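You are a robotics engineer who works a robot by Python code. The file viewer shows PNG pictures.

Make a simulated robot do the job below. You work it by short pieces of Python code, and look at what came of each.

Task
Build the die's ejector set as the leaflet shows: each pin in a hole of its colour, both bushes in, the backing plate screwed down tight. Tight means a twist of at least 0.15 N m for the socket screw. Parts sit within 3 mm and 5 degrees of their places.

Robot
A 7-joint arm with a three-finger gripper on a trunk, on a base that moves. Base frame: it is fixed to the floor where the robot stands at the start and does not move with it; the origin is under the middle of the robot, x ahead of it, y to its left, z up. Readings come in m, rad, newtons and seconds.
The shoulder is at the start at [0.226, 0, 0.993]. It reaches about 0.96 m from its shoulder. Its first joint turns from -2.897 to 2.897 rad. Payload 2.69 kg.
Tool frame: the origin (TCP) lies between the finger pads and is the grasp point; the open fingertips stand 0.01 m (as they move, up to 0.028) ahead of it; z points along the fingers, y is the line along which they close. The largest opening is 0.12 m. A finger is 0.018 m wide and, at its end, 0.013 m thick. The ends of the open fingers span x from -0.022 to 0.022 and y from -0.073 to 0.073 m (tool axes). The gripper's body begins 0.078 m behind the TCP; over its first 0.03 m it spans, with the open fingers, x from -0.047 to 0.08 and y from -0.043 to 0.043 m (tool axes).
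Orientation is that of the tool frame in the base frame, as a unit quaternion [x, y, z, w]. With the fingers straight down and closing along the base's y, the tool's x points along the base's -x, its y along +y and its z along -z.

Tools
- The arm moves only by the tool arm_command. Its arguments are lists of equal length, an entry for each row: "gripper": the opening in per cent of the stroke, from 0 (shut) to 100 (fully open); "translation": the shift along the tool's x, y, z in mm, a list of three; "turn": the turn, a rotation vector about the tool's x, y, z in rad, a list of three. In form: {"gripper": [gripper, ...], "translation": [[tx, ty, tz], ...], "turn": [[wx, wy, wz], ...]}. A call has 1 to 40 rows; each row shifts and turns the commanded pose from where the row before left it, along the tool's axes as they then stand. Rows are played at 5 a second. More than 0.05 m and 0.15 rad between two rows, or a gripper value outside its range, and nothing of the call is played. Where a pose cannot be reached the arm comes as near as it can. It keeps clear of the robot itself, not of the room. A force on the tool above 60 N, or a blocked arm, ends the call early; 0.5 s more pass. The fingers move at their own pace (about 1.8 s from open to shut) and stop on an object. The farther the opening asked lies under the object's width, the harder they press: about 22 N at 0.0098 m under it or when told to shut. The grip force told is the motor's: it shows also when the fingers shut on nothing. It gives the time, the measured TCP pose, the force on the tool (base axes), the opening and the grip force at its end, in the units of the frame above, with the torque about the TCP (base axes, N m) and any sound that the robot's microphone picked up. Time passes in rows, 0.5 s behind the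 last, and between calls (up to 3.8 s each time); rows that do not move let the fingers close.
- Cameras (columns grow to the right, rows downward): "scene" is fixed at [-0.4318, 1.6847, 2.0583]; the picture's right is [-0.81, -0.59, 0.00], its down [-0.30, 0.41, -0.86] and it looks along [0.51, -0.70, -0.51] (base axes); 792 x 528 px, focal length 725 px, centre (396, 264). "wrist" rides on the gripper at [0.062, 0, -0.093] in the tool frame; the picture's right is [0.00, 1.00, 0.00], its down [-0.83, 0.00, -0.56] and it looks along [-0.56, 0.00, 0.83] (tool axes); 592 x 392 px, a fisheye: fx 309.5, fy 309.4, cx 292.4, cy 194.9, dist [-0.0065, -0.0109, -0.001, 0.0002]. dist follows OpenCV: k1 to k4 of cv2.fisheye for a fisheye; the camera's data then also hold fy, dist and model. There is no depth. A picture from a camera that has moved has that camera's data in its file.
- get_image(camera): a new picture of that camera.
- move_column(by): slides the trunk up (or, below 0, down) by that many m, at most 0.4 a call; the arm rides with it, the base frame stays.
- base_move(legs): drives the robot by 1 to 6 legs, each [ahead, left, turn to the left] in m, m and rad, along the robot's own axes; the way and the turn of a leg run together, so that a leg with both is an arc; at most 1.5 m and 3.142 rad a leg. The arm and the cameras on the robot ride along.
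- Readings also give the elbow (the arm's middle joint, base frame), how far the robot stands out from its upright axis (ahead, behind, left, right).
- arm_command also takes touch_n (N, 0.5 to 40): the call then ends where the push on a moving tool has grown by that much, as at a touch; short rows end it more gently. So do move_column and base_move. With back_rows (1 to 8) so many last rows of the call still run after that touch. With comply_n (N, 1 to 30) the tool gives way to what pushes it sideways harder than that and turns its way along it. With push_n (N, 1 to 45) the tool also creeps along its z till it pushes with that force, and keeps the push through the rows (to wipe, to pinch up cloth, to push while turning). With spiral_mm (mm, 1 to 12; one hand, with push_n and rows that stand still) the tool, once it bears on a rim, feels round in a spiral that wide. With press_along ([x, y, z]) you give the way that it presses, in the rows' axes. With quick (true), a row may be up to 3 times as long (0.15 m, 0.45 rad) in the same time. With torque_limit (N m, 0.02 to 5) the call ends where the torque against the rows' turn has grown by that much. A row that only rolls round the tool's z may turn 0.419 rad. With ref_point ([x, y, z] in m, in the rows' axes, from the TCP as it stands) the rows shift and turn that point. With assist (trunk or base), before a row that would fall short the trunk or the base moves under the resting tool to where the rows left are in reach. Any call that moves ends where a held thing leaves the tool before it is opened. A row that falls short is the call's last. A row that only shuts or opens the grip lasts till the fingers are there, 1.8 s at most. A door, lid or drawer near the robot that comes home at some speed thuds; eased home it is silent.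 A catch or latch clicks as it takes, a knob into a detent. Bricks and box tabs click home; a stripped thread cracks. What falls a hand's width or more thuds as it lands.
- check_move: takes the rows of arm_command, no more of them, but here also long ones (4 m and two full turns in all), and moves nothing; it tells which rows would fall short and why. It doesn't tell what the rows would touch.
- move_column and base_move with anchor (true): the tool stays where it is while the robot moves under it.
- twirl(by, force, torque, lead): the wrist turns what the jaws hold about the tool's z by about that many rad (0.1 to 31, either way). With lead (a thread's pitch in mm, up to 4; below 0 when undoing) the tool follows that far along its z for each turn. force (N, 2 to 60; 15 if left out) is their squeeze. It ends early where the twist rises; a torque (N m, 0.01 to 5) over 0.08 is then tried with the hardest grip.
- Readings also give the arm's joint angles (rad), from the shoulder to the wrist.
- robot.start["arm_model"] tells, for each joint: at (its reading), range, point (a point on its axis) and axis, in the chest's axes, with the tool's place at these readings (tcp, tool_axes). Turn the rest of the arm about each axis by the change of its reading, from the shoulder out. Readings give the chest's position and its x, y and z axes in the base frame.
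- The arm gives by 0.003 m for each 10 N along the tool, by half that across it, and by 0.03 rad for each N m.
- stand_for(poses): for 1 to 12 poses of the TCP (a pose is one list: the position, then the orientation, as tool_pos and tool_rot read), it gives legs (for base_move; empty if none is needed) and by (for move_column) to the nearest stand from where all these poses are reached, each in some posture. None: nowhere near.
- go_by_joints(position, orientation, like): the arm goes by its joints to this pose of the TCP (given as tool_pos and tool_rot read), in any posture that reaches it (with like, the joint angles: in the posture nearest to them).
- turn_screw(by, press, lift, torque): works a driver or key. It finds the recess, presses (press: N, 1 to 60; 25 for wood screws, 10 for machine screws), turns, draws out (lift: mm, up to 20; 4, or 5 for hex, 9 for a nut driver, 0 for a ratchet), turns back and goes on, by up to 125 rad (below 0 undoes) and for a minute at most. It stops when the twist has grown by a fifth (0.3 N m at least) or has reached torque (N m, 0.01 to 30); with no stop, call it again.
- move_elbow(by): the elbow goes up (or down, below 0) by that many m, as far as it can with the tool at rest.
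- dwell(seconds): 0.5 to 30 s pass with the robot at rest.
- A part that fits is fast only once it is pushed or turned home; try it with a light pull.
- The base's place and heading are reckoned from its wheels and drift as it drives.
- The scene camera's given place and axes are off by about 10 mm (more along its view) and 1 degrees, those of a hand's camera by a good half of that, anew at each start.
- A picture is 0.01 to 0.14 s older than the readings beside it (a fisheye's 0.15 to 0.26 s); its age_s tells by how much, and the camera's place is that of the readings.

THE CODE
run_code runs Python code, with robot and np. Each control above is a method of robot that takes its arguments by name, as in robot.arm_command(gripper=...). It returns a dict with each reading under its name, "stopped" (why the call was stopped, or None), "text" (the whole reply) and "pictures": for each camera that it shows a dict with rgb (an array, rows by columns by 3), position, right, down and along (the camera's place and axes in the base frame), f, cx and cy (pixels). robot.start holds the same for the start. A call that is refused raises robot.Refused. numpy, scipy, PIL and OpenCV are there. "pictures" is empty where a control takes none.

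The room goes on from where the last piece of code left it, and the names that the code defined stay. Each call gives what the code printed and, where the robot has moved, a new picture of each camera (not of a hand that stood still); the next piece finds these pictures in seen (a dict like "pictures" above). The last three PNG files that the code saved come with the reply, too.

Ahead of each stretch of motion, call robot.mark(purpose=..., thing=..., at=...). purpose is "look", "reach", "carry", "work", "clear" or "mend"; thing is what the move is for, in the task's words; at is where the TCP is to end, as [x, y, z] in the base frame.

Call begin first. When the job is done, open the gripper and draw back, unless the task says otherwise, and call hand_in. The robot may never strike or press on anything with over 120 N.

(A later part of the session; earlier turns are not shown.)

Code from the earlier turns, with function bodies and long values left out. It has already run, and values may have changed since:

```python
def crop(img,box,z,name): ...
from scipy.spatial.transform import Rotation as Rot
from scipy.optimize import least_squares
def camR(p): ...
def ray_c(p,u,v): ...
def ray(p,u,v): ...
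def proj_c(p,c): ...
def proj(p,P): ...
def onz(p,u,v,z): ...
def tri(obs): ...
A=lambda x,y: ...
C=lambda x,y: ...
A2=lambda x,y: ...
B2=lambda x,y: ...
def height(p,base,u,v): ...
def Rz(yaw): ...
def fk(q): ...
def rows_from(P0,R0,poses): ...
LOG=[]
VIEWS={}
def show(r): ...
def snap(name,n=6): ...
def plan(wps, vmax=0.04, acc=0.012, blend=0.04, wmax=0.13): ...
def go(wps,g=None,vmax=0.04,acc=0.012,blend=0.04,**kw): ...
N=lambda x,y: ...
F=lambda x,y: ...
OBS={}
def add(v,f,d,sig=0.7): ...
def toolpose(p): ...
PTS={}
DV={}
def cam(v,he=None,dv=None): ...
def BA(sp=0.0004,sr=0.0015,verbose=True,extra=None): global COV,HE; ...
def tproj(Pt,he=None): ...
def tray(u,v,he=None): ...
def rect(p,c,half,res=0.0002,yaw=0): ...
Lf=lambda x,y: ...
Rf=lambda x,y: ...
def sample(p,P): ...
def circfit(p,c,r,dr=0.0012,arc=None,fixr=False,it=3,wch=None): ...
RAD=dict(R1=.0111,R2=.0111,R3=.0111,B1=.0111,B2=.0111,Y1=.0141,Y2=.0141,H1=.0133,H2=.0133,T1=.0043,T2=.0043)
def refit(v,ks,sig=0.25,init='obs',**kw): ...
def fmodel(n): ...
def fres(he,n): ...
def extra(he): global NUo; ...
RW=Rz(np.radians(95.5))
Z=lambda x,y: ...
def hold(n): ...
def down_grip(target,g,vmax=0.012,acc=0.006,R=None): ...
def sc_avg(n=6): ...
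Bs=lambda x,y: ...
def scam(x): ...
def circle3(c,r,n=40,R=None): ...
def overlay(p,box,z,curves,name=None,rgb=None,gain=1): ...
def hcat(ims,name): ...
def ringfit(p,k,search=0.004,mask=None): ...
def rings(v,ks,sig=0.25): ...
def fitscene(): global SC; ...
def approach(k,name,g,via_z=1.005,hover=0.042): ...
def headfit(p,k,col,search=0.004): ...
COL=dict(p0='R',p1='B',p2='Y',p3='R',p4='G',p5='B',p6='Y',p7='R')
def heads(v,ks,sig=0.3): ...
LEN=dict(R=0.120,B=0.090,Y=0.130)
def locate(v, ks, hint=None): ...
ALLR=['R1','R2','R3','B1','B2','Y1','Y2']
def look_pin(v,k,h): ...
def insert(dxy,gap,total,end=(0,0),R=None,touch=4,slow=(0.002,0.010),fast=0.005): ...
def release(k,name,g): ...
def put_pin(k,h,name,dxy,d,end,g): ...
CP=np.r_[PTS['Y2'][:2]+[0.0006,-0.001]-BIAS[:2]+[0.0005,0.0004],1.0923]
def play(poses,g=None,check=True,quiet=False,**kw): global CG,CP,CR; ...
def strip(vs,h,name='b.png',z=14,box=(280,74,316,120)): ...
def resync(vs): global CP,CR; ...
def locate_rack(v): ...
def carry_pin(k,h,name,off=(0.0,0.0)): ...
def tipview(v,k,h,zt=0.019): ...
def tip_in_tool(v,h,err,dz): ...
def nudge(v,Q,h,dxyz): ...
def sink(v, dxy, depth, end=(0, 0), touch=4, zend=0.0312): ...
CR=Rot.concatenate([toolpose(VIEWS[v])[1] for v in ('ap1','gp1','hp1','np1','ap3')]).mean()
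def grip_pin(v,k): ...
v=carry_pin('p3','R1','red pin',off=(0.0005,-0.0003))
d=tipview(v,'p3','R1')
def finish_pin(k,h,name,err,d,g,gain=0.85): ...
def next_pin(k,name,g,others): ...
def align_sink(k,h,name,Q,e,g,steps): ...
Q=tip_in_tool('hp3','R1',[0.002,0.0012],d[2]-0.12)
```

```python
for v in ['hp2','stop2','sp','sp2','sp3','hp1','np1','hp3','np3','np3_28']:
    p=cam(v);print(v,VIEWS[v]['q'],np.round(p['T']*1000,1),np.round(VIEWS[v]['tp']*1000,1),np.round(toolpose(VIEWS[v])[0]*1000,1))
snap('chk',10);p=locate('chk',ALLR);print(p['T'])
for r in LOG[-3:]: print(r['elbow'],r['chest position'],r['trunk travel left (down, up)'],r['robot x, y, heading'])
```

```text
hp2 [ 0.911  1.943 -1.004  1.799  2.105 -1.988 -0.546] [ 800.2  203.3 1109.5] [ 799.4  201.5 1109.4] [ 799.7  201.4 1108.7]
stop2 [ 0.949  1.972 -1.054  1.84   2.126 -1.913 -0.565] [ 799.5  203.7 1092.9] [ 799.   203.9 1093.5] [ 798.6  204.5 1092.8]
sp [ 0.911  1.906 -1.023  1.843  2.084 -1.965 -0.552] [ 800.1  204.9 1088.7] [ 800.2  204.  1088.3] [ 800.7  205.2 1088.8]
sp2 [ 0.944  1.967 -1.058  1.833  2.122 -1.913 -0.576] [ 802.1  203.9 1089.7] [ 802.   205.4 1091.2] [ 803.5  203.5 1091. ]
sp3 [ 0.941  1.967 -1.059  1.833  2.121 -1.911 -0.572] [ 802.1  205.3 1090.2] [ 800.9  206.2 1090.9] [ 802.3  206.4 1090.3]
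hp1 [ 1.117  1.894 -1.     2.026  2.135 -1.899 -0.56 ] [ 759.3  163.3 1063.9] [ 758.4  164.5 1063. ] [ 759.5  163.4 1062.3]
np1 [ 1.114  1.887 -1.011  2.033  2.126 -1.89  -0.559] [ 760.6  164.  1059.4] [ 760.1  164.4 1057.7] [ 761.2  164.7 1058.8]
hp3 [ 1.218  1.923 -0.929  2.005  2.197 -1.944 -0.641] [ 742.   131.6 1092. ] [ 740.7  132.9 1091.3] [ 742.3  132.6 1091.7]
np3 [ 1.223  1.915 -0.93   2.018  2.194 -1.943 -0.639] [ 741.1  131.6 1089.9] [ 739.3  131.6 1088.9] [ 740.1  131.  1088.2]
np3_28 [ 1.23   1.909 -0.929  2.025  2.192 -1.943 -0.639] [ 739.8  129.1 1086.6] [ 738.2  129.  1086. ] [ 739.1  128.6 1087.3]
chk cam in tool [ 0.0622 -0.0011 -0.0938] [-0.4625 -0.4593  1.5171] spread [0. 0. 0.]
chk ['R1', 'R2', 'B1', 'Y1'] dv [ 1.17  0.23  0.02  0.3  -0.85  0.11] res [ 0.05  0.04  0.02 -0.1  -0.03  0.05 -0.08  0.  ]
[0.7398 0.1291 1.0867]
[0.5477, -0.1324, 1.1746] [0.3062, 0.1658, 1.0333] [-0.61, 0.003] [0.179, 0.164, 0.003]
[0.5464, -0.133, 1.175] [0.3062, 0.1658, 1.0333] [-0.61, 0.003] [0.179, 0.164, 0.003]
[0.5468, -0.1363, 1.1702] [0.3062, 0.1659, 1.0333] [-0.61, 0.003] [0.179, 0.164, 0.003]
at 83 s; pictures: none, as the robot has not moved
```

```python
r=sink('chk',[0.0003,0.0008],-0.0037,end=[-0.0003,0.0003])
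if r['stopped']: snap('stop',10);tipview('stop','p3','R1')
else:
    release('p3','red pin',24);print('TCP-hole',cam('op3')['T']-PTS['R1'])
    BIAS=np.array([0.002,0.0008,-0.001]);next_pin('p6','yellow pin',30,['p5','p7'])
```

```text
t 88.0 pos [0.7395, 0.131, 0.9837] yaw 95.75 lean [ 0.003  -0.0027] F [0.4, 0.2, 0.0] M [-0.04, -0.03, 0.04] w 0.0123 gf 18.5 stop None
    ["joints allow a turn about the tool's z of: [0.873, -2.443]"]
    meas-cmd mm [ 2.95  0.6  -1.39] mrad [-2.7 -3.   4.4]
t 88.8 pos [0.7395, 0.131, 0.9836] yaw 95.75 lean [ 0.003  -0.0027] F [-0.5, -0.3, -0.4] M [-0.01, 0.01, 0.01] w 0.0283 gf 0.1 stop None
    ['mean force: [-0.22, -0.18, -0.41]', "joints allow a turn about the tool's z of: [0.873, -2.443]"]
    meas-cmd mm [ 2.95  0.6  -1.49] mrad [-2.7 -3.   4.4]
op3 cam in tool [ 0.0621 -0.0005 -0.0924] [-0.4627 -0.4601  1.5165] spread [0.     0.     0.0001]
op3 ['R2', 'B1', 'Y1'] dv [ 0.28 -0.01 -0.02  0.06  0.33  1.14] res [ 0.06 -0.02 -0.04  0.08 -0.01 -0.06]
true-cmd [ 0.0034  0.0004 -0.0015]
TCP-hole [ 0.0004 -0.0006  0.0322]
t 92.8 pos [0.7523, 0.595, 0.9763] yaw 95.84 lean [ 0.0016 -0.0042] F [0.5, 0.8, 0.7] M [-0.01, -0.03, -0.02] w 0.0367 gf 0.0 stop None
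    ["joints allow a turn about the tool's z of: [3.142, -2.967]"]
    meas-cmd mm [ 2.32  0.63 -1.68] mrad [-4.2 -1.6  5.9]
ap6 cam in tool [ 0.0616  0.0006 -0.092 ] [-0.4628 -0.4616  1.5178] spread [0. 0. 0.]
ap6 p6 [ 0.53 -2.51] r 10.34 e 0.24 m 0.78
ap6 p5 [ 0.28 -0.48] r 7.00 e 0.15 m 0.95
ap6 p7 [ 0.3  -2.32] r 6.96 e 0.13 m 0.92
ap6 [-0.2229  0.7029  2.4545 -0.5186 -0.0239 -0.2343]
head-TCP [-0.0002 -0.0013 -0.0436]
at 93 s; pictures: scene, wrist, c.png, b.png
```

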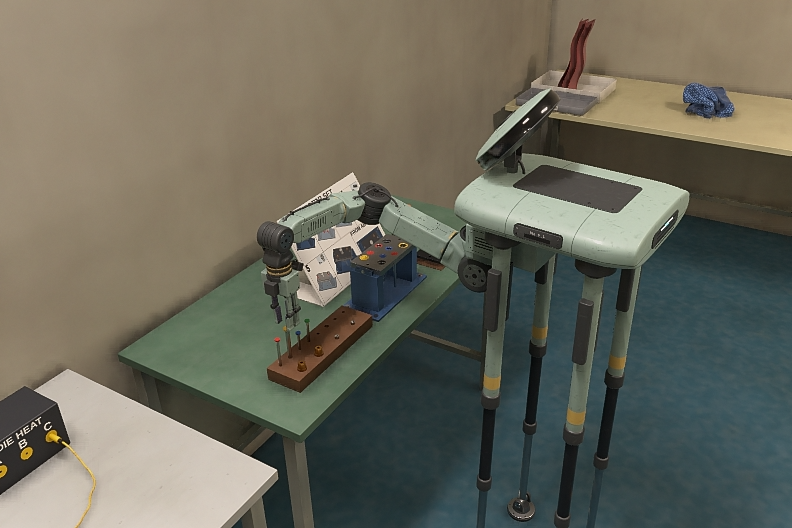

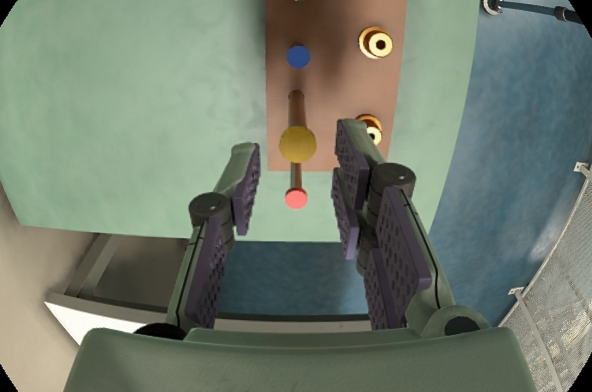

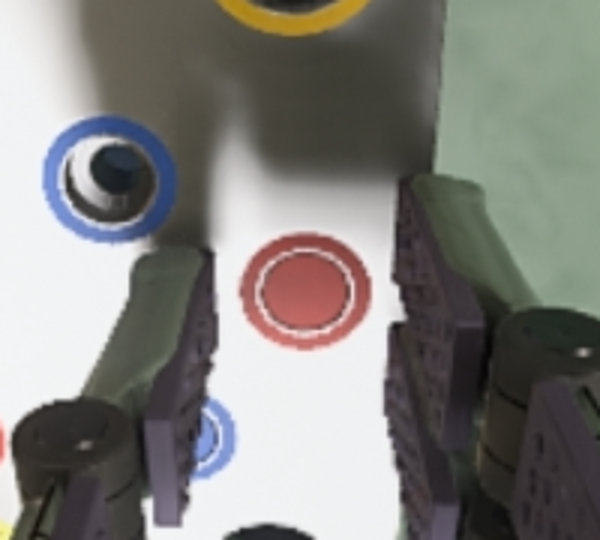

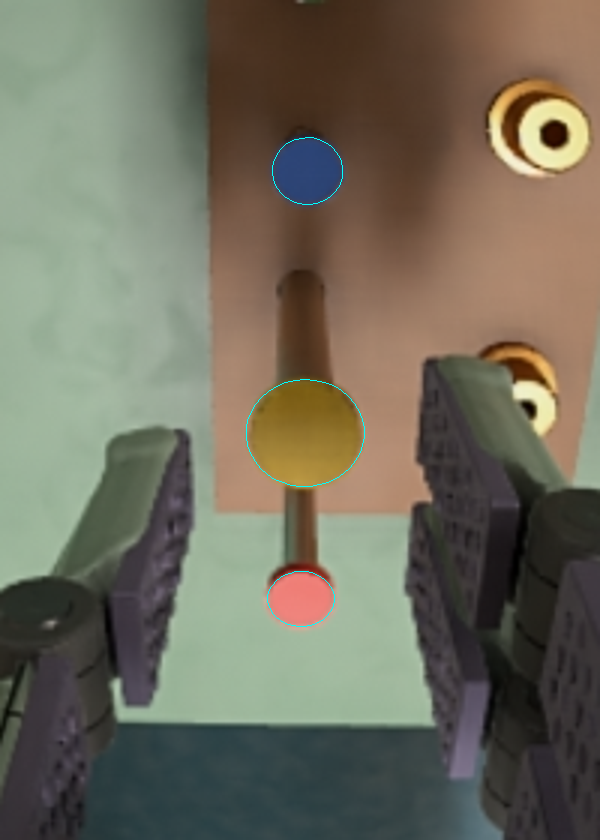

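```python
T,W=rows_from(CP,CR,[(CP+[0,0,0.14],RW),(PTS['Y1']+[0,0,0.165],RW),(PTS['Y1']+[0,0,0.03],RW)])
c=robot.check_move(gripper=[10]*3,translation=T,turn=W)['text'];print(c)
if 'every row' in c:
    OBS[('ap6','p6')]=(OBS[('ap6','p6')][0]+[0,0.5],0.4)
    grip_pin('ap6','p6');v=carry_pin('p6','Y1','yellow pin',off=(0.0,0.0));d=tipview(v,'p6','Y1')
```

```text
every row is in reach
corr [ 0.0002 -0.0012 -0.0246]
t 94.7 pos [0.7522, 0.594, 0.9524] yaw 95.75 lean [ 0.0016 -0.0042] F [0.5, 0.0, 0.8] M [0.0, 0.04, -0.02] w 0.0187 gf 20.9 stop None
    ['mean force: [0.01, 0.02, 0.23]', "joints allow a turn about the tool's z of: [3.142, -2.967]"]
    meas-cmd mm [ 1.97  0.86 -1.02] mrad [-4.2 -1.6  4.4]
gp6 cam in tool [ 0.0618  0.0008 -0.0911] [-0.4636 -0.4631  1.5175] spread [0. 0. 0.]
t 99.6 pos [0.7485, 0.073, 1.103] yaw 95.75 lean [ 0.0016 -0.0042] F [0.0, -0.5, -0.5] M [0.0, 0.01, -0.04] w 0.0187 gf 21.1 stop None
    ["joints allow a turn about the tool's z of: [0.175, -2.094]"]
    meas-cmd mm [ 2.52 -0.35 -1.2 ] mrad [-4.2 -1.6  4.4]
[1.353, 1.946, -0.946, 1.932, 2.183, -1.96, -0.841]
hp6 cam in tool [ 0.0621  0.0008 -0.0933] [-0.4625 -0.4615  1.5182] spread [0. 0. 0.]
hp6 ['R2', 'Y1'] dv [ 0.14  0.24  0.47  0.78 -0.8   1.49] res [-0.    0.1  -0.   -0.08]
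head in tool [-0.0012  0.0004  0.019 ] r 0.0102 head-hole [-0.0002  0.      0.1336] axis [ 0.0017 -0.0032 -1.    ]
shaft centre to the right (mm), tip to head [ 0.84  1.86 -0.19  0.84  0.77  0.64  0.64  0.58  0.51  0.84  0.39  0.26]  25 px per mm
at 100 s; pictures: scene, wrist, a.png
```

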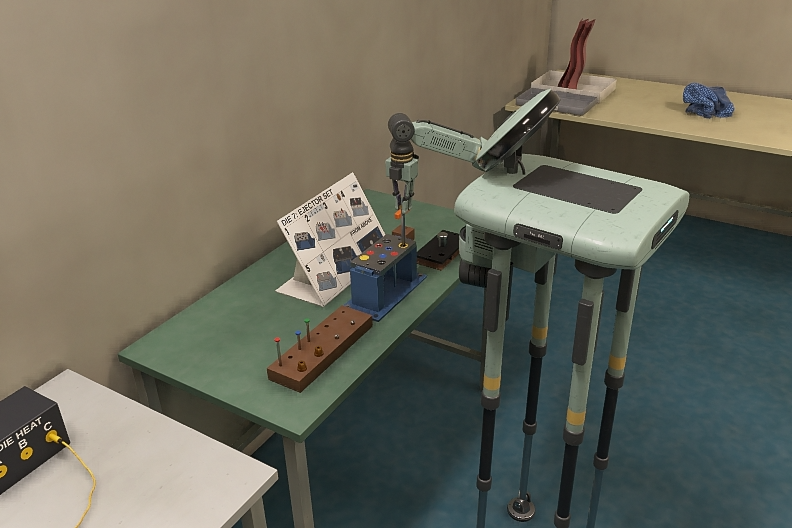

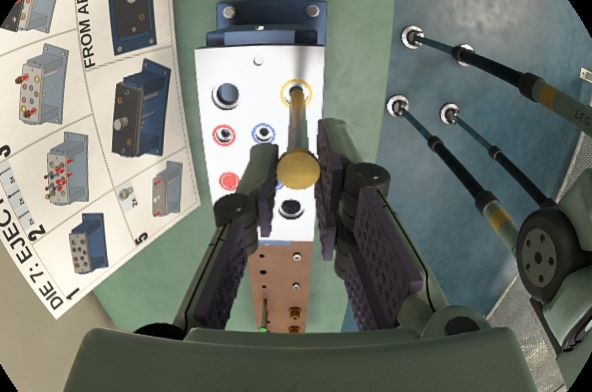

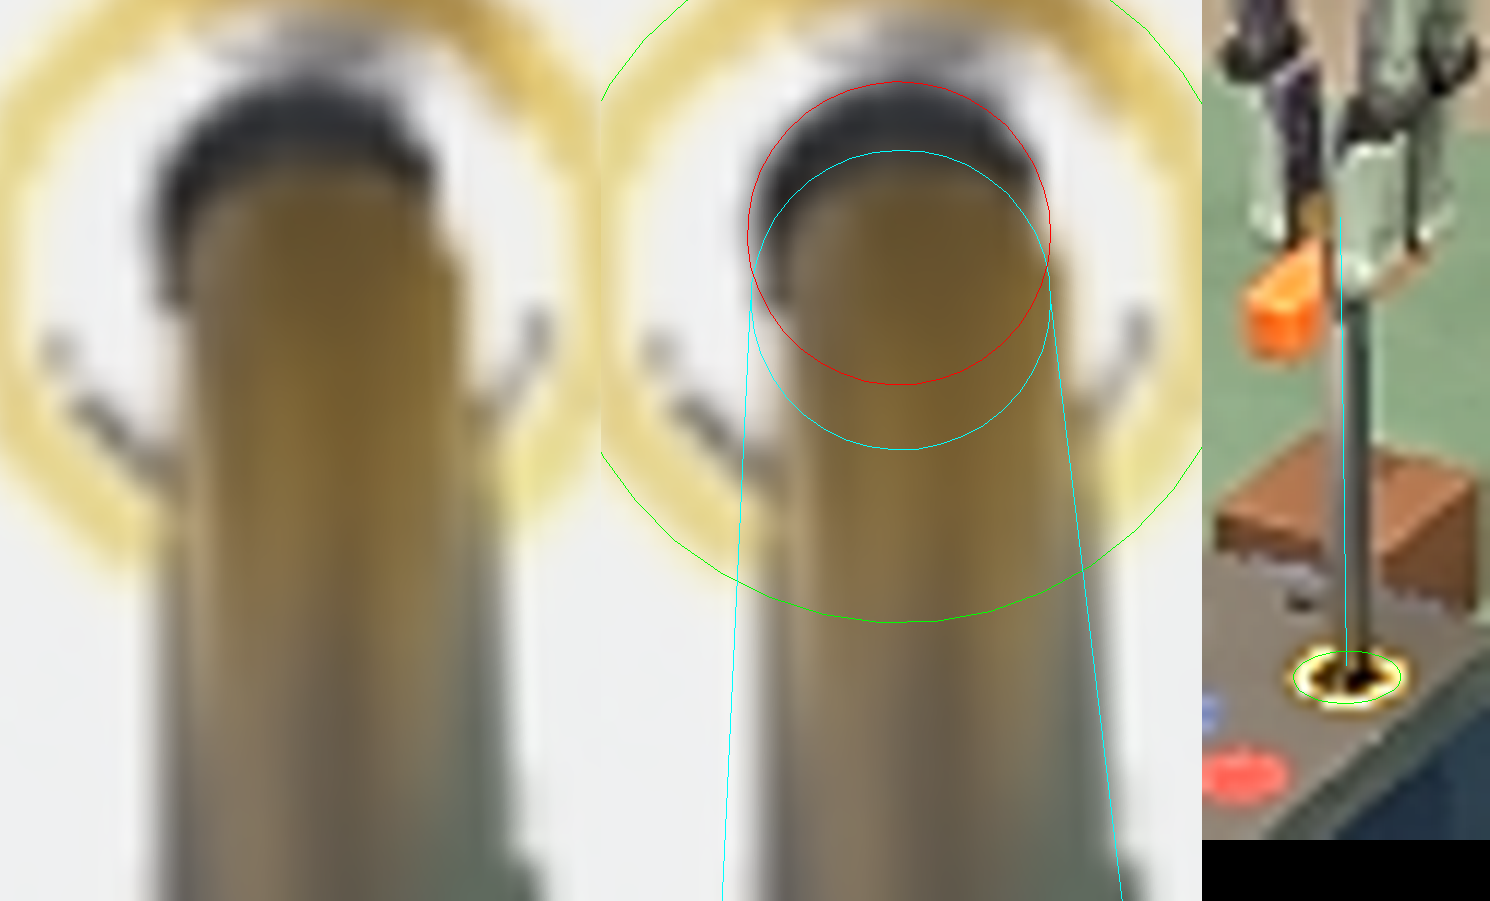

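```python
def finish_pin(k,h,name,err,d,g):
    e=np.r_[err,d[2]-LEN[COL[k]]];Q=tip_in_tool('h'+k,h,e[:2],e[2]);globals()['Q']=Q
    return align_sink(k,h,name,Q,e,g,[-0.0025,-0.004])
if finish_pin('p6','Y1','yellow pin',[-0.00095,-0.0004],d,28): next_pin('p5','blue pin',24,['p4','p7'])
```

```text
t 100.3 pos [0.7485, 0.0743, 1.097] yaw 95.75 lean [ 0.0016 -0.0042] F [0.2, -0.1, -1.8] M [0.02, -0.02, 0.0] w 0.0187 gf 20.6 stop None
    ["joints allow a turn about the tool's z of: [0.175, -2.094]"]
    meas-cmd mm [ 1.67  0.59 -1.13] mrad [-4.2 -1.6  4.4]
np6_34 cam in tool [ 0.0633 -0.0003 -0.0925] [-0.4638 -0.4643  1.5168] spread [0. 0. 0.]
Traceback (most recent call last):
  File "code35", line 5, in nudge
    dxyz=np.array(dxyz);play([(CP+dxyz*[0.7,0.7,0.5],CR),(CP+dxyz,CR)]);snap(v,10);p=locate(v,ALLR)
                                                                                     ~~~~~~^^^^^^^^
  File "code23", line 26, in locate
    o=least_squares(f,DV[v],x_scale=0.001,loss='soft_l1',f_scale=2);DV[v]=o.x
  File "code23", line 25, in <lambda>
    f=lambda d:np.r_[((proj(cam(v,None,d),np.array([PTS[k] for k,_ in ob]))-np.array([u for _,u in ob]))/0.2).ravel(),d[:3]/0.001,d[3:]/0.003]
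                       ~~~~^^^^^^^^^^^^^^^^^^^^^^^^^^^^^^^^^^^^^^^^^^^^^^^^
  File "code2", line 26, in proj
    P=np.array(P,float); o=proj_c(p,(np.atleast_2d(P)-p['position'])@camR(p))
                                     ~~~~~~~~~~~~~~~~^~~~~~~~~~~~~~
ValueError: operands could not be broadcast together with shapes (1,0) (3,)
at 100 s; pictures: scene, wrist
```

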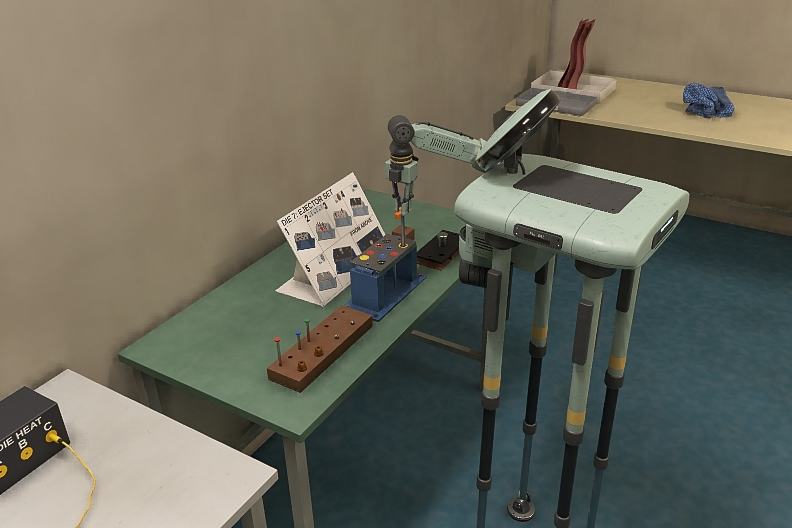

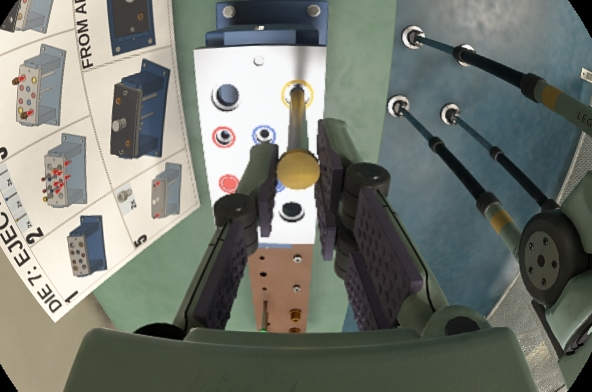

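```python
def locate(v,ks,hint=None):
    DV[v]=np.zeros(6) if hint is None else hint
    for it in range(2):
        p=cam(v);ob=[]
        for k in ks:
            uv=proj(p,circle3(PTS[k],RAD[k]))
            if uv.min()<2 or uv[:,0].max()>590: continue
            c,r_,e,m,c0=ringfit(p,k)
            if m>0.55 and abs(r_-RAD[k])<0.0007 and e<0.33 and np.linalg.norm(c-c0)<0.0008: ob.append((k,proj(p,c)))
        f=lambda d:np.r_[((proj(cam(v,None,d),np.array([PTS[k] for k,_ in ob]))-np.array([u for _,u in ob]))/0.2).ravel(),d[:3]/0.001,d[3:]/0.003]
        o=least_squares(f,DV[v],x_scale=0.001,loss='soft_l1',f_scale=2);DV[v]=o.x
    print(v,[k for k,_ in ob],'dv',np.round(o.x*1000,2),'res',np.round(o.fun[:-6]*0.2,2))
    return cam(v)
v='np6_34';dn=tipview(v,'p6','Y1');p=cam(v);e=p['T']+p['R'].apply(Q)-PTS['Y1'];print(e*1000)
```

```text
np6_34 ['R2', 'B1', 'Y1'] dv [ 0.37  0.34  0.34  0.74 -0.53  0.28] res [ 0.01 -0.03 -0.01  0.12 -0.01 -0.06]
head in tool [-0.0013  0.0004  0.019 ] r 0.0102 head-hole [0.0007 0.0011 0.1271] axis [ 0.0019 -0.0018 -1.    ]
shaft centre to the right (mm), tip to head [-0.06 -0.06 -0.06  0.   -0.   -0.   -0.06 -0.06 -0.06  0.32  0.26 -0.13]  25 px per mm
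[-0.0648  0.7821 -2.8814]
at 100 s; pictures: a.png
```

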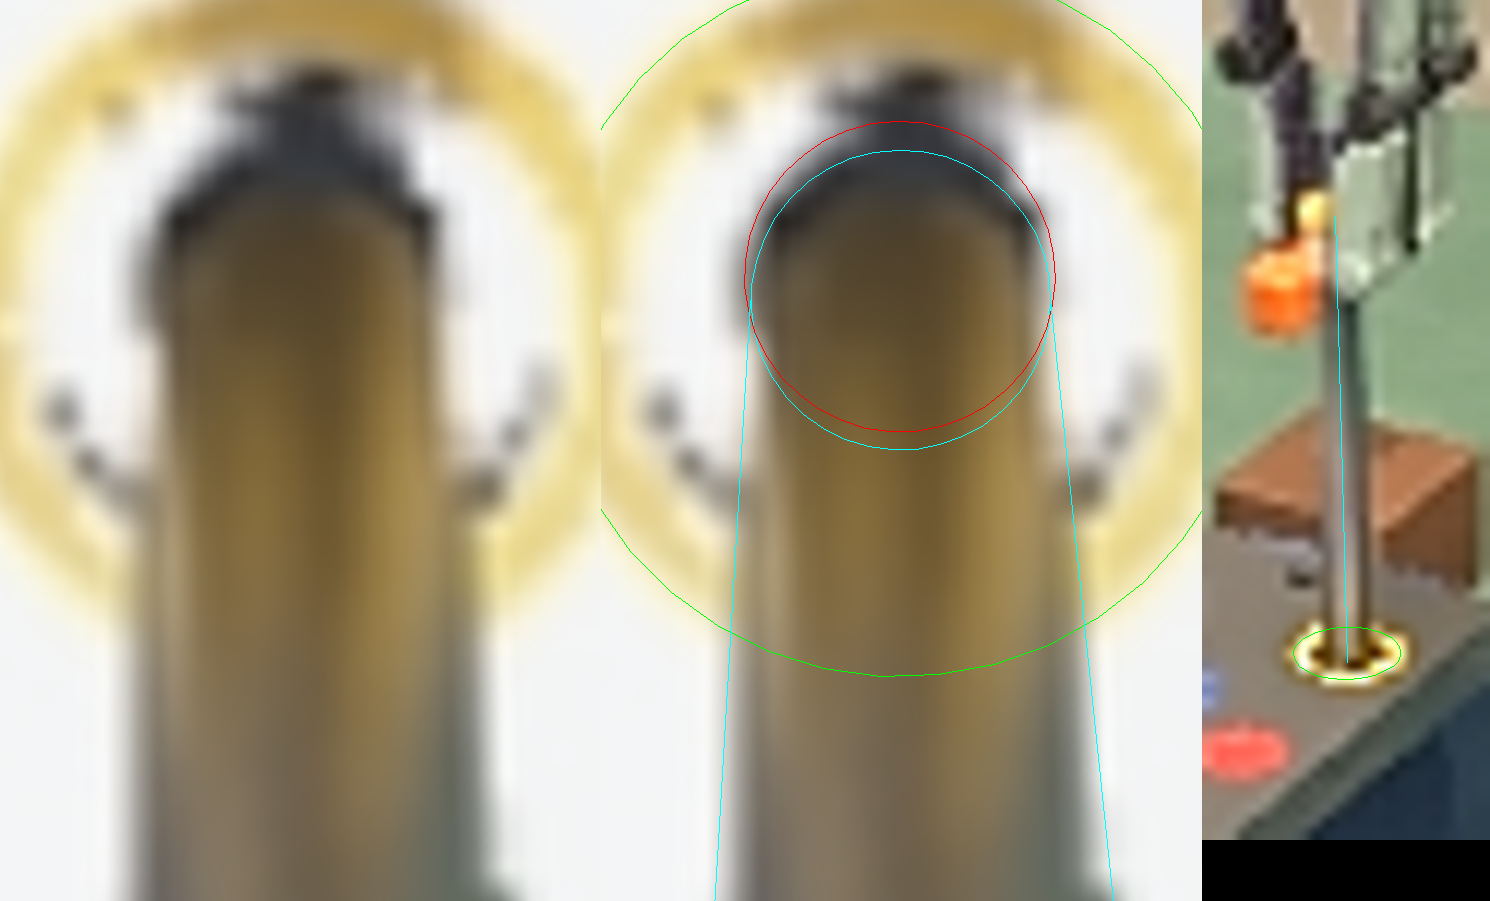

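```python
r=sink(v,[0.0,-0.0004],e[2],end=[-0.0012,0.0])
if r['stopped']: snap('stop',10);tipview('stop','p6','Y1')
else:
    release('p6','yellow pin',28);print('TCP-hole',cam('op6')['T']-PTS['Y1'])
    next_pin('p5','blue pin',24,['p4','p7'])
```

```text
t 105.7 pos [0.7471, 0.0729, 0.9844] yaw 95.75 lean [ 0.003  -0.0027] F [0.8, -0.2, -0.6] M [0.01, -0.03, -0.02] w 0.0187 gf 19.7 stop None
    ["joints allow a turn about the tool's z of: [0.698, -2.269]"]
    meas-cmd mm [ 1.47 -0.41 -0.97] mrad [-2.7 -3.   4.4]
t 106.4 pos [0.7475, 0.0736, 0.9848] yaw 95.75 lean [ 0.003  -0.0027] F [0.4, -0.6, 0.7] M [0.01, -0.05, 0.01] w 0.0332 gf 0.0 stop None
    ['mean force: [0.13, 0.17, -0.44]', "joints allow a turn about the tool's z of: [0.698, -2.269]"]
    meas-cmd mm [ 1.87  0.29 -0.57] mrad [-2.7 -3.   4.4]
op6 cam in tool [ 0.0621  0.0004 -0.0941] [-0.4632 -0.4602  1.5158] spread [0. 0. 0.]
op6 ['R2'] dv [-0.23 -0.88 -0.82 -0.56  0.5  -0.36] res [ 0.01 -0.03]
true-cmd [ 0.0013 -0.0008 -0.0006]
TCP-hole [-0.001  -0.0016  0.0335]
t 110.6 pos [0.7543, 0.5516, 0.9379] yaw 95.75 lean [ 0.003  -0.0027] F [0.1, 0.7, -0.4] M [0.0, 0.03, 0.02] w 0.0291 gf 0.0 stop None
    ["joints allow a turn about the tool's z of: [3.142, -2.967]"]
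    meas-cmd mm [ 0.42 -0.73  0.26] mrad [-2.7 -3.   4.4]
ap5 cam in tool [ 0.0617 -0.0014 -0.0905] [-0.4628 -0.4602  1.519 ] spread [0. 0. 0.]
ap5 p5 [-0.39 -1.66] r 7.10 e 0.15 m 0.93
ap5 p4 [-0.41 -1.71] r 7.15 e 0.12 m 0.96
ap5 p7 [-0.3  -1.55] r 7.27 e 0.15 m 0.86
ap5 [ 0.3698  1.6369 -0.0023  0.0075 -0.1014  0.308 ]
head-TCP [-0.0001 -0.0002 -0.0423]
at 111 s; pictures: scene, wrist, c.png, b.png
```

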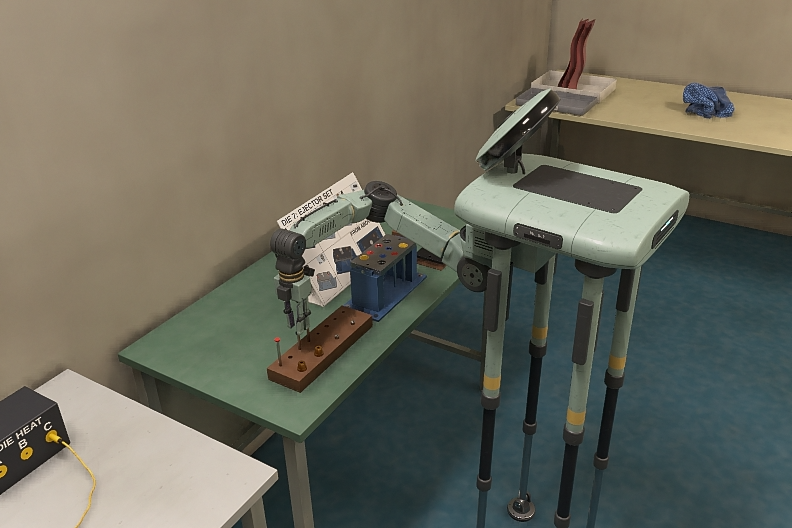

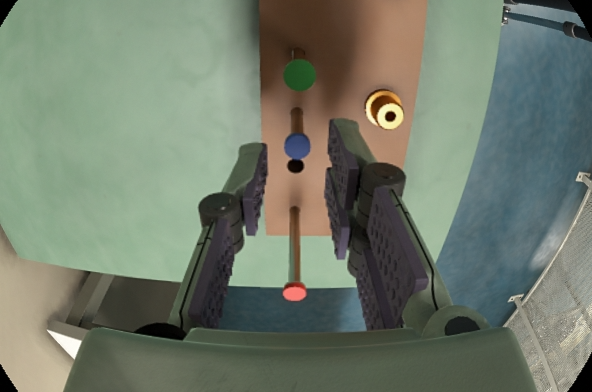

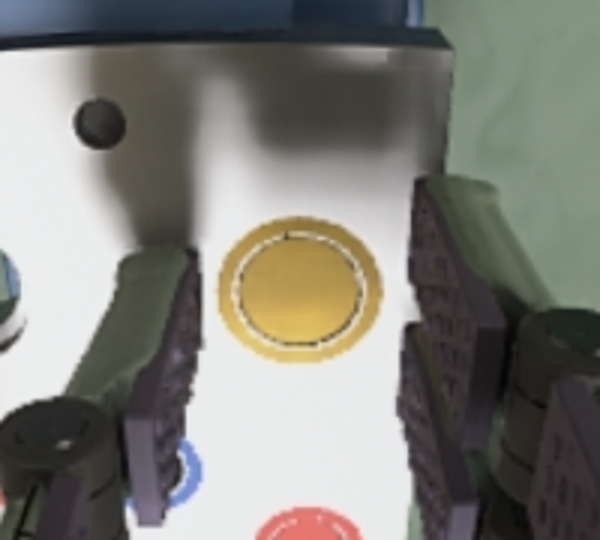

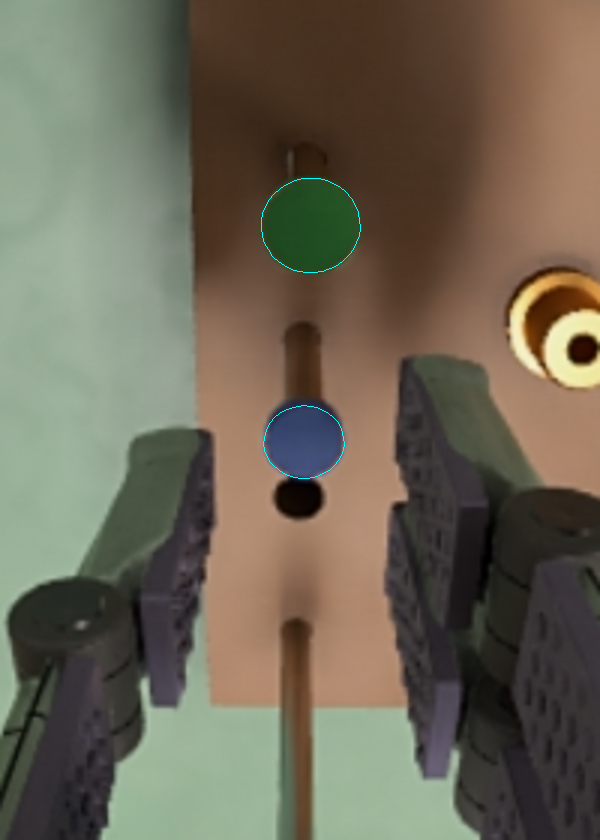

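```python
grip_pin('ap5','p5');v=carry_pin('p5','B1','blue pin',off=(0.0005,0.0));d=tipview(v,'p5','B1')
```

```text
corr [ 0.0004 -0.0004 -0.0233]
t 112.7 pos [0.7564, 0.5518, 0.9127] yaw 95.75 lean [ 0.003  -0.0027] F [0.5, 0.3, -0.2] M [0.02, -0.02, 0.03] w 0.0125 gf 18.2 stop None
    ['mean force: [0.0, -0.13, -0.23]', "joints allow a turn about the tool's z of: [3.142, -2.967]"]
    meas-cmd mm [ 2.07 -0.09 -1.68] mrad [-2.7 -3.   4.4]
gp5 cam in tool [ 0.0617  0.0003 -0.0936] [-0.4606 -0.4617  1.5184] spread [0. 0. 0.]
t 117.1 pos [0.7726, 0.1141, 1.0639] yaw 95.75 lean [ 0.0031 -0.0055] F [0.1, 0.1, -0.5] M [0.02, -0.05, -0.01] w 0.0125 gf 18.5 stop None
    ["joints allow a turn about the tool's z of: [0.349, -2.269]"]
    meas-cmd mm [ 0.89  0.28 -0.3 ] mrad [-5.5 -3.1  4.4]
[1.253, 1.946, -1.056, 1.974, 2.133, -1.854, -0.764]
hp5 cam in tool [ 0.0634 -0.0013 -0.0915] [-0.4626 -0.4611  1.519 ] spread [0. 0. 0.]
hp5 ['R2', 'B1'] dv [ 0.37  0.12  0.7   0.16 -0.68  0.31] res [-0.12  0.04  0.1  -0.03]
head in tool [-0.0002  0.0006  0.019 ] r 0.0070 head-hole [-0.0001 -0.0011  0.0938] axis [ 0.0029 -0.0053 -1.    ]
shaft centre to the right (mm), tip to head [0.2  0.8  0.15 0.3  0.35 0.1  0.2  0.4  0.35 0.35 0.25 0.2 ]  25 px per mm
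at 117 s; pictures: scene, wrist, a.png
```

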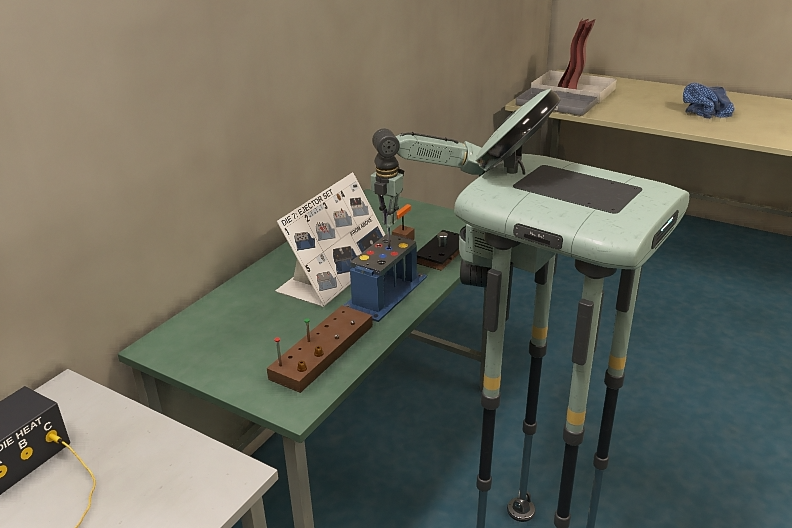

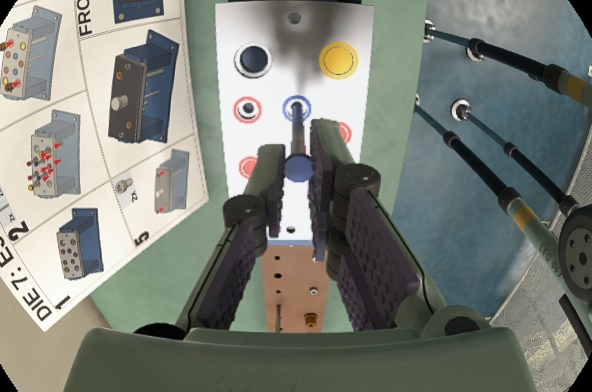

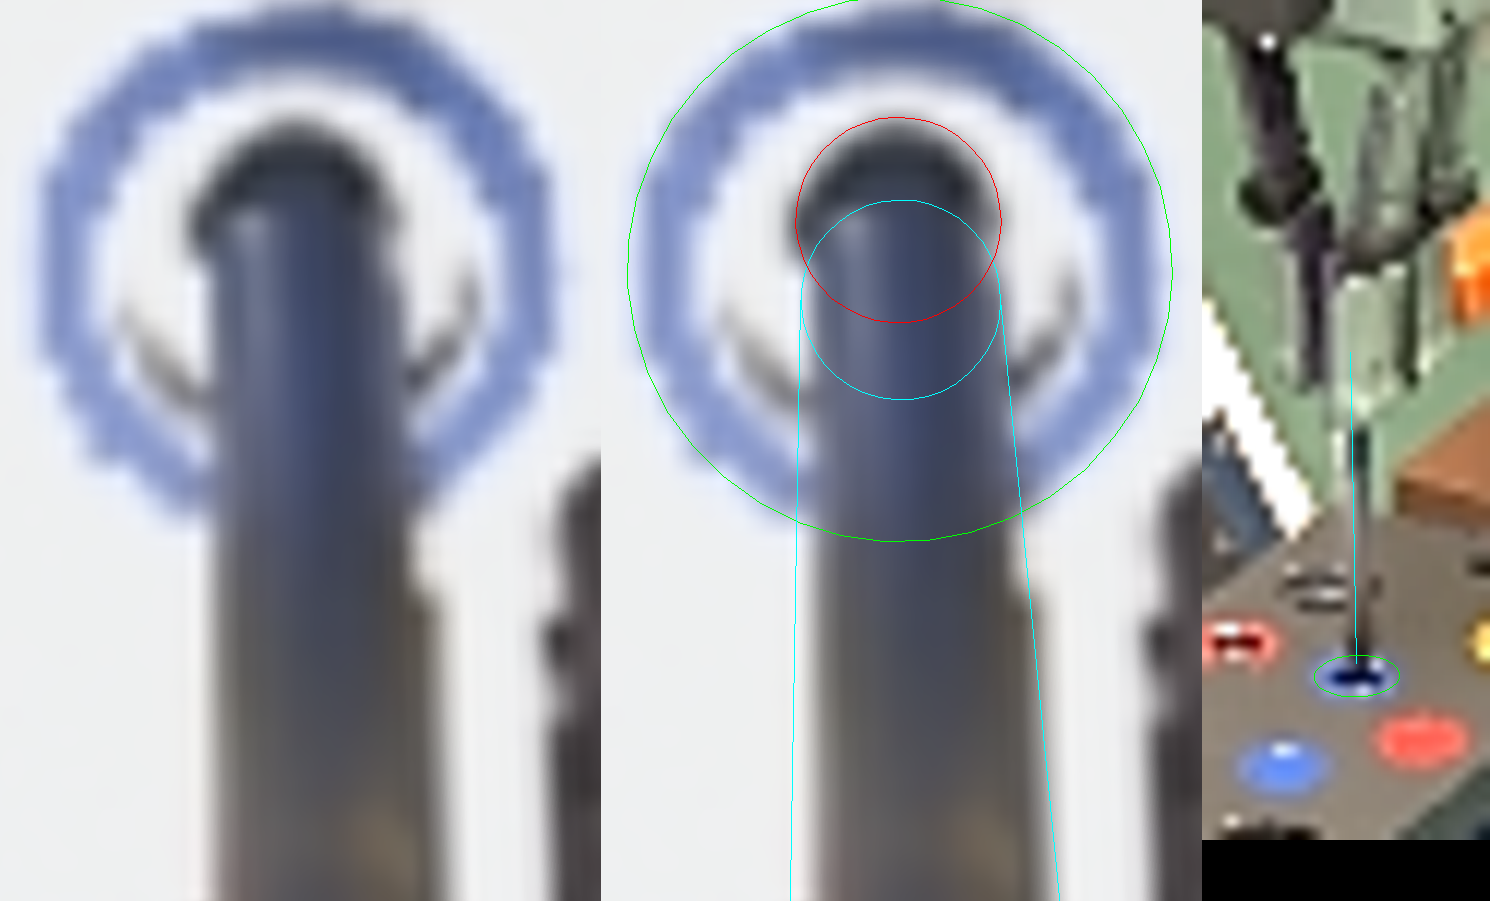

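```python
GAIN=0.7
def align_sink(k,h,name,Q,e,g,steps):
    for i,zt_ in enumerate(steps):
        v='n%s_%d'%(k,len(VIEWS));e=nudge(v,Q,h,np.r_[-e[:2]*GAIN,min(-0.0005,zt_-e[2])])
        if np.linalg.norm(e[:2])<0.001: break
    dn=tipview(v,k,h)
    if np.linalg.norm(e[:2])>0.0012: print('not aligned');return False
    r=sink(v,-e[:2]*0.65,e[2],end=-(dn[:2]-e[:2])+[-0.0003,0.0003])
    if r['stopped']: snap('stop');tipview('stop',k,h);return False
    release(k,name,g);print('TCP-hole',cam('o'+k)['T']-PTS[h]);return True
def release(k,name,g):
    robot.mark(purpose='clear',thing=name,at=list(CP+[0,0,0.02]))
    play(hold(1),g);v='o'+k;p=snap(v,4);crop(p['rgb'],(196,60,396,240),3,'c.png')
if finish_pin('p5','B1','blue pin',[-0.00015,-0.0019],d,24): next_pin('p7','red pin',24,[])
```

```text
t 118.0 pos [0.7748, 0.115, 1.0571] yaw 95.75 lean [ 0.003  -0.0027] F [-0.1, 0.0, -0.3] M [0.0, -0.03, 0.06] w 0.0125 gf 17.3 stop None
    ["joints allow a turn about the tool's z of: [0.524, -2.269]"]
    meas-cmd mm [ 2.99 -0.15 -0.8 ] mrad [-2.7 -3.   4.4]
np5_39 cam in tool [ 0.0619 -0.0001 -0.0925] [-0.4617 -0.459   1.5185] spread [0. 0. 0.]
np5_39 ['R2', 'B1'] dv [-0.81  0.06  0.11  0.08  0.55  0.47] res [-0.01  0.04  0.03 -0.04]
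tip-hole mm [-0.05 -0.28 -3.16]
np5_39 ['R2', 'B1'] dv [-0.81  0.06  0.11  0.08  0.55  0.47] res [-0.01  0.04  0.03 -0.04]
head in tool [-0.0002  0.0006  0.019 ] r 0.0070 head-hole [0.0002 0.0004 0.0868] axis [ 0.0014 -0.0035 -1.    ]
shaft centre to the right (mm), tip to head [-0.05 -0.05  1.   -0.05  0.05  0.4  -0.1   0.25  0.2   0.15  0.15  0.1 ]  25 px per mm
t 121.8 pos [0.7734, 0.1157, 0.9844] yaw 95.84 lean [ 0.0031 -0.0055] F [0.5, 0.0, -0.7] M [-0.03, 0.02, -0.01] w 0.0125 gf 18.3 stop None
    ["joints allow a turn about the tool's z of: [0.873, -2.269]"]
    meas-cmd mm [ 2.06  0.78 -1.02] mrad [-5.5 -3.1  5.9]
t 122.6 pos [0.7734, 0.1157, 0.9844] yaw 95.84 lean [ 0.003  -0.0027] F [-0.6, -0.7, -0.7] M [-0.01, 0.01, 0.0] w 0.0283 gf 0.0 stop None
    ['mean force: [-0.08, -0.05, -0.28]', "joints allow a turn about the tool's z of: [0.873, -2.269]"]
    meas-cmd mm [ 2.06  0.78 -1.02] mrad [-2.7 -3.   5.9]
op5 cam in tool [ 0.0632  0.0004 -0.0925] [-0.4612 -0.4595  1.519 ] spread [0. 0. 0.]
TCP-hole [0.0001 0.0003 0.033 ]
t 126.7 pos [0.7472, 0.6367, 0.9672] yaw 95.75 lean [ 0.0031 -0.0055] F [-0.5, -0.2, 0.1] M [-0.02, 0.0, 0.0] w 0.0283 gf 0.2 stop None
    ["joints allow a turn about the tool's z of: [3.142, -2.967]"]
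    meas-cmd mm [ 1.12  0.29 -0.4 ] mrad [-5.5 -3.1  4.4]
ap7 cam in tool [ 0.0611  0.0001 -0.0926] [-0.4623 -0.4621  1.5178] spread [0. 0. 0.]
ap7 p7 [-0.72 -2.12] r 7.47 e 0.20 m 0.75
ap7 [ 0.7056  1.7365  0.5795  0.2238 -0.1145  0.0025]
head-TCP [-0.0004 -0.0017 -0.0433]
at 127 s; pictures: scene, wrist, a.png, c.png, b.png
```

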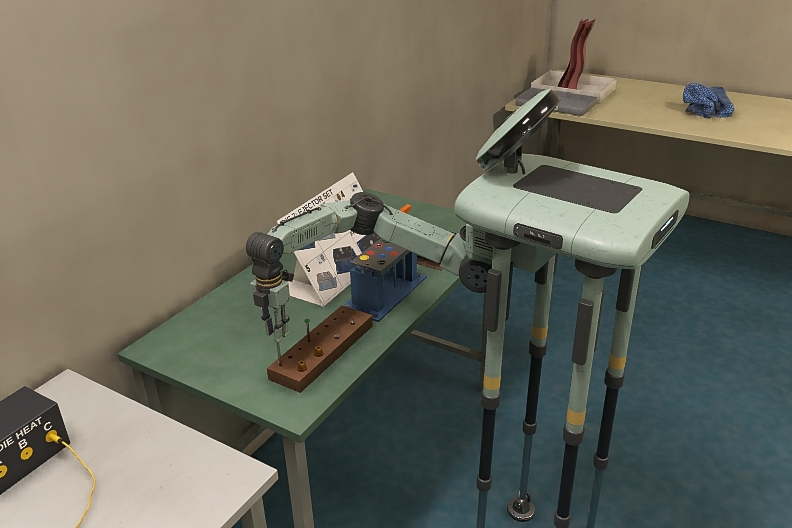

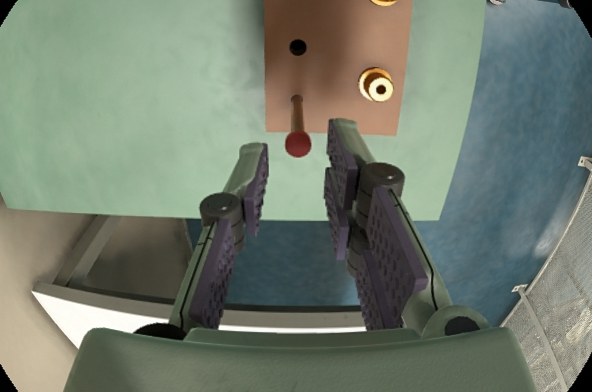

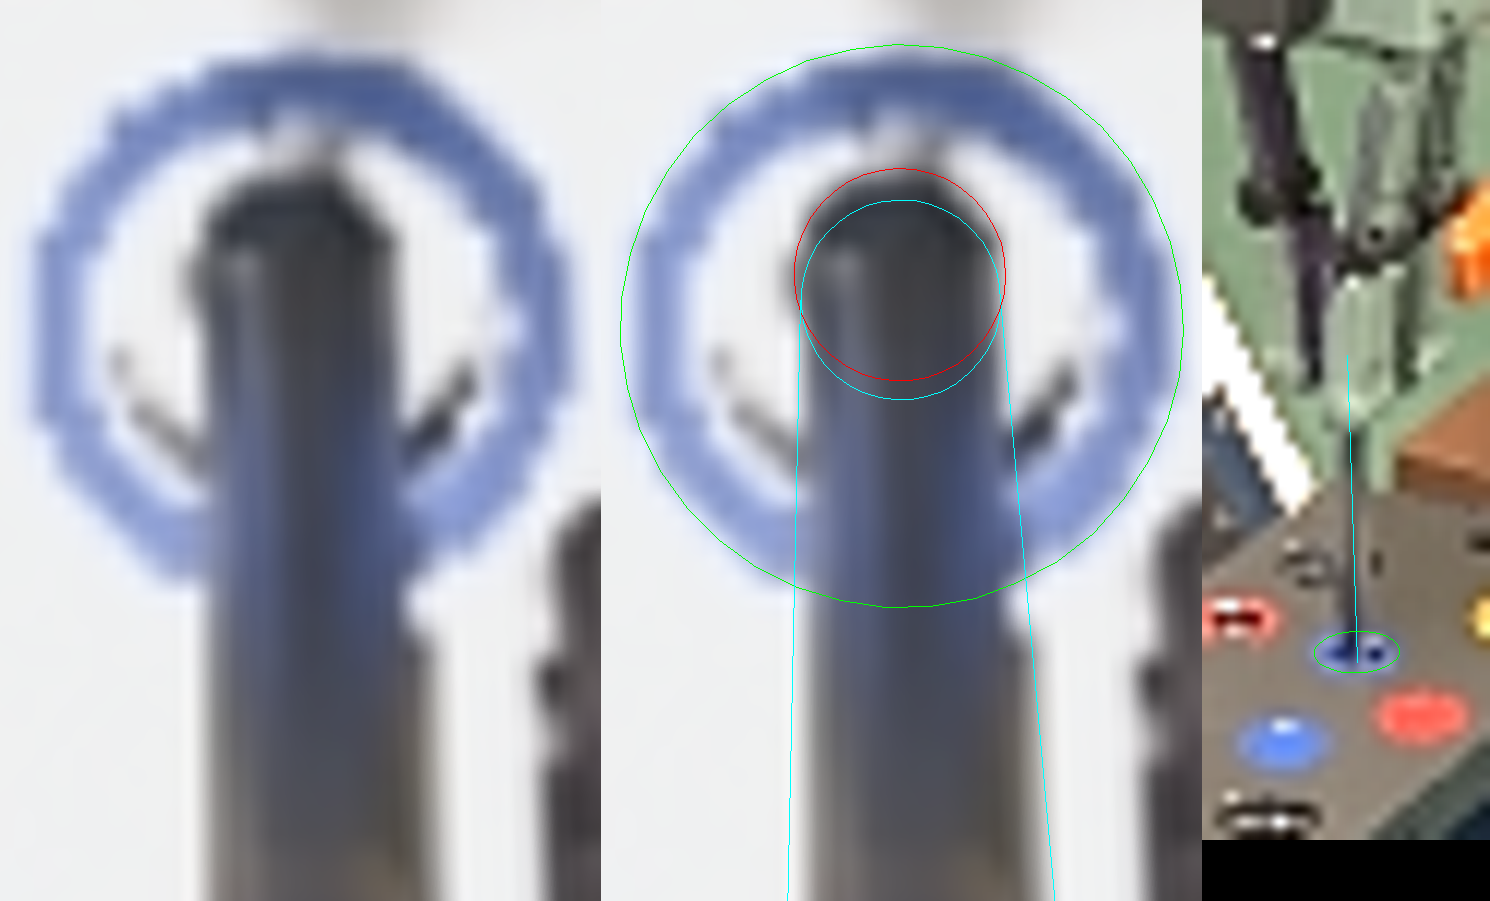

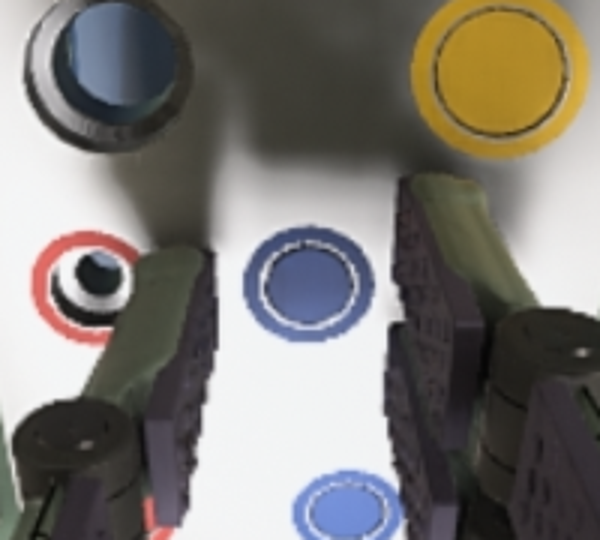

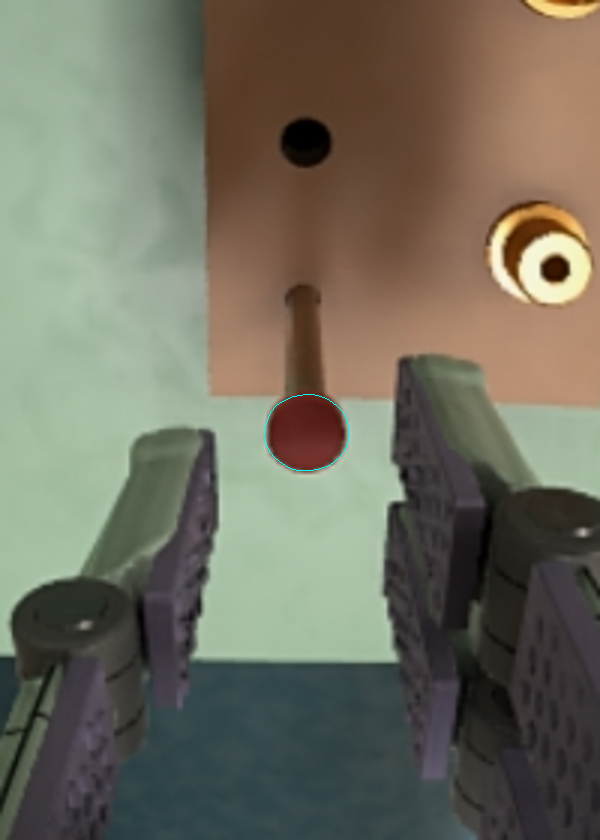

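```python
print(LOG[-1]['elbow'])
OBS[('ap7','p7')]=(OBS[('ap7','p7')][0]+[0,1.5],0.4);locate_rack('ap7')
grip_pin('ap7','p7');v=carry_pin('p7','R2','red pin',off=(0.0005,0.001));d=tipview(v,'p7','R2')
```

```text
[0.7266, 0.2772, 1.1542]
ap7 [ 0.7865  0.9947  0.3713  0.1523 -0.1255  0.001 ]
corr [ 0.     -0.0011 -0.0241]
t 128.5 pos [0.7485, 0.636, 0.9432] yaw 95.75 lean [ 0.0031 -0.0055] F [0.2, -0.1, 0.1] M [0.03, 0.03, 0.05] w 0.0122 gf 19.2 stop None
    ['mean force: [-0.05, -0.03, -0.3]', "joints allow a turn about the tool's z of: [3.142, -2.967]"]
    meas-cmd mm [ 2.4   0.74 -0.33] mrad [-5.5 -3.1  4.4]
gp7 cam in tool [ 0.0628  0.0007 -0.0917] [-0.4621 -0.4606  1.5169] spread [0. 0. 0.]
t 133.4 pos [0.809, 0.1206, 1.0935] yaw 95.75 lean [ 0.0031 -0.0055] F [-0.5, 0.1, -0.1] M [0.02, -0.04, 0.02] w 0.0122 gf 18.9 stop None
    ["joints allow a turn about the tool's z of: [0.873, -2.269]"]
    meas-cmd mm [ 0.6   1.36 -0.7 ] mrad [-5.5 -3.1  4.4]
[1.121, 1.948, -1.049, 1.805, 2.087, -1.946, -0.784]
hp7 cam in tool [ 0.0626  0.0001 -0.0936] [-0.4625 -0.4609  1.5153] spread [0. 0. 0.]
hp7 ['R2'] dv [ 0.58 -0.51 -0.16 -0.64 -0.72  0.  ] res [-0.02 -0.02]
head in tool [-0.0009  0.0006  0.019 ] r 0.0070 head-hole [-0.001   0.0014  0.1236] axis [ 0.0034 -0.006  -1.    ]
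shaft centre to the right (mm), tip to head [ 1.8   1.55  1.   -0.1   0.8   0.7   0.6   0.55  0.65  0.75  0.7   0.6 ]  25 px per mm
at 133 s; pictures: scene, wrist, a.png
```

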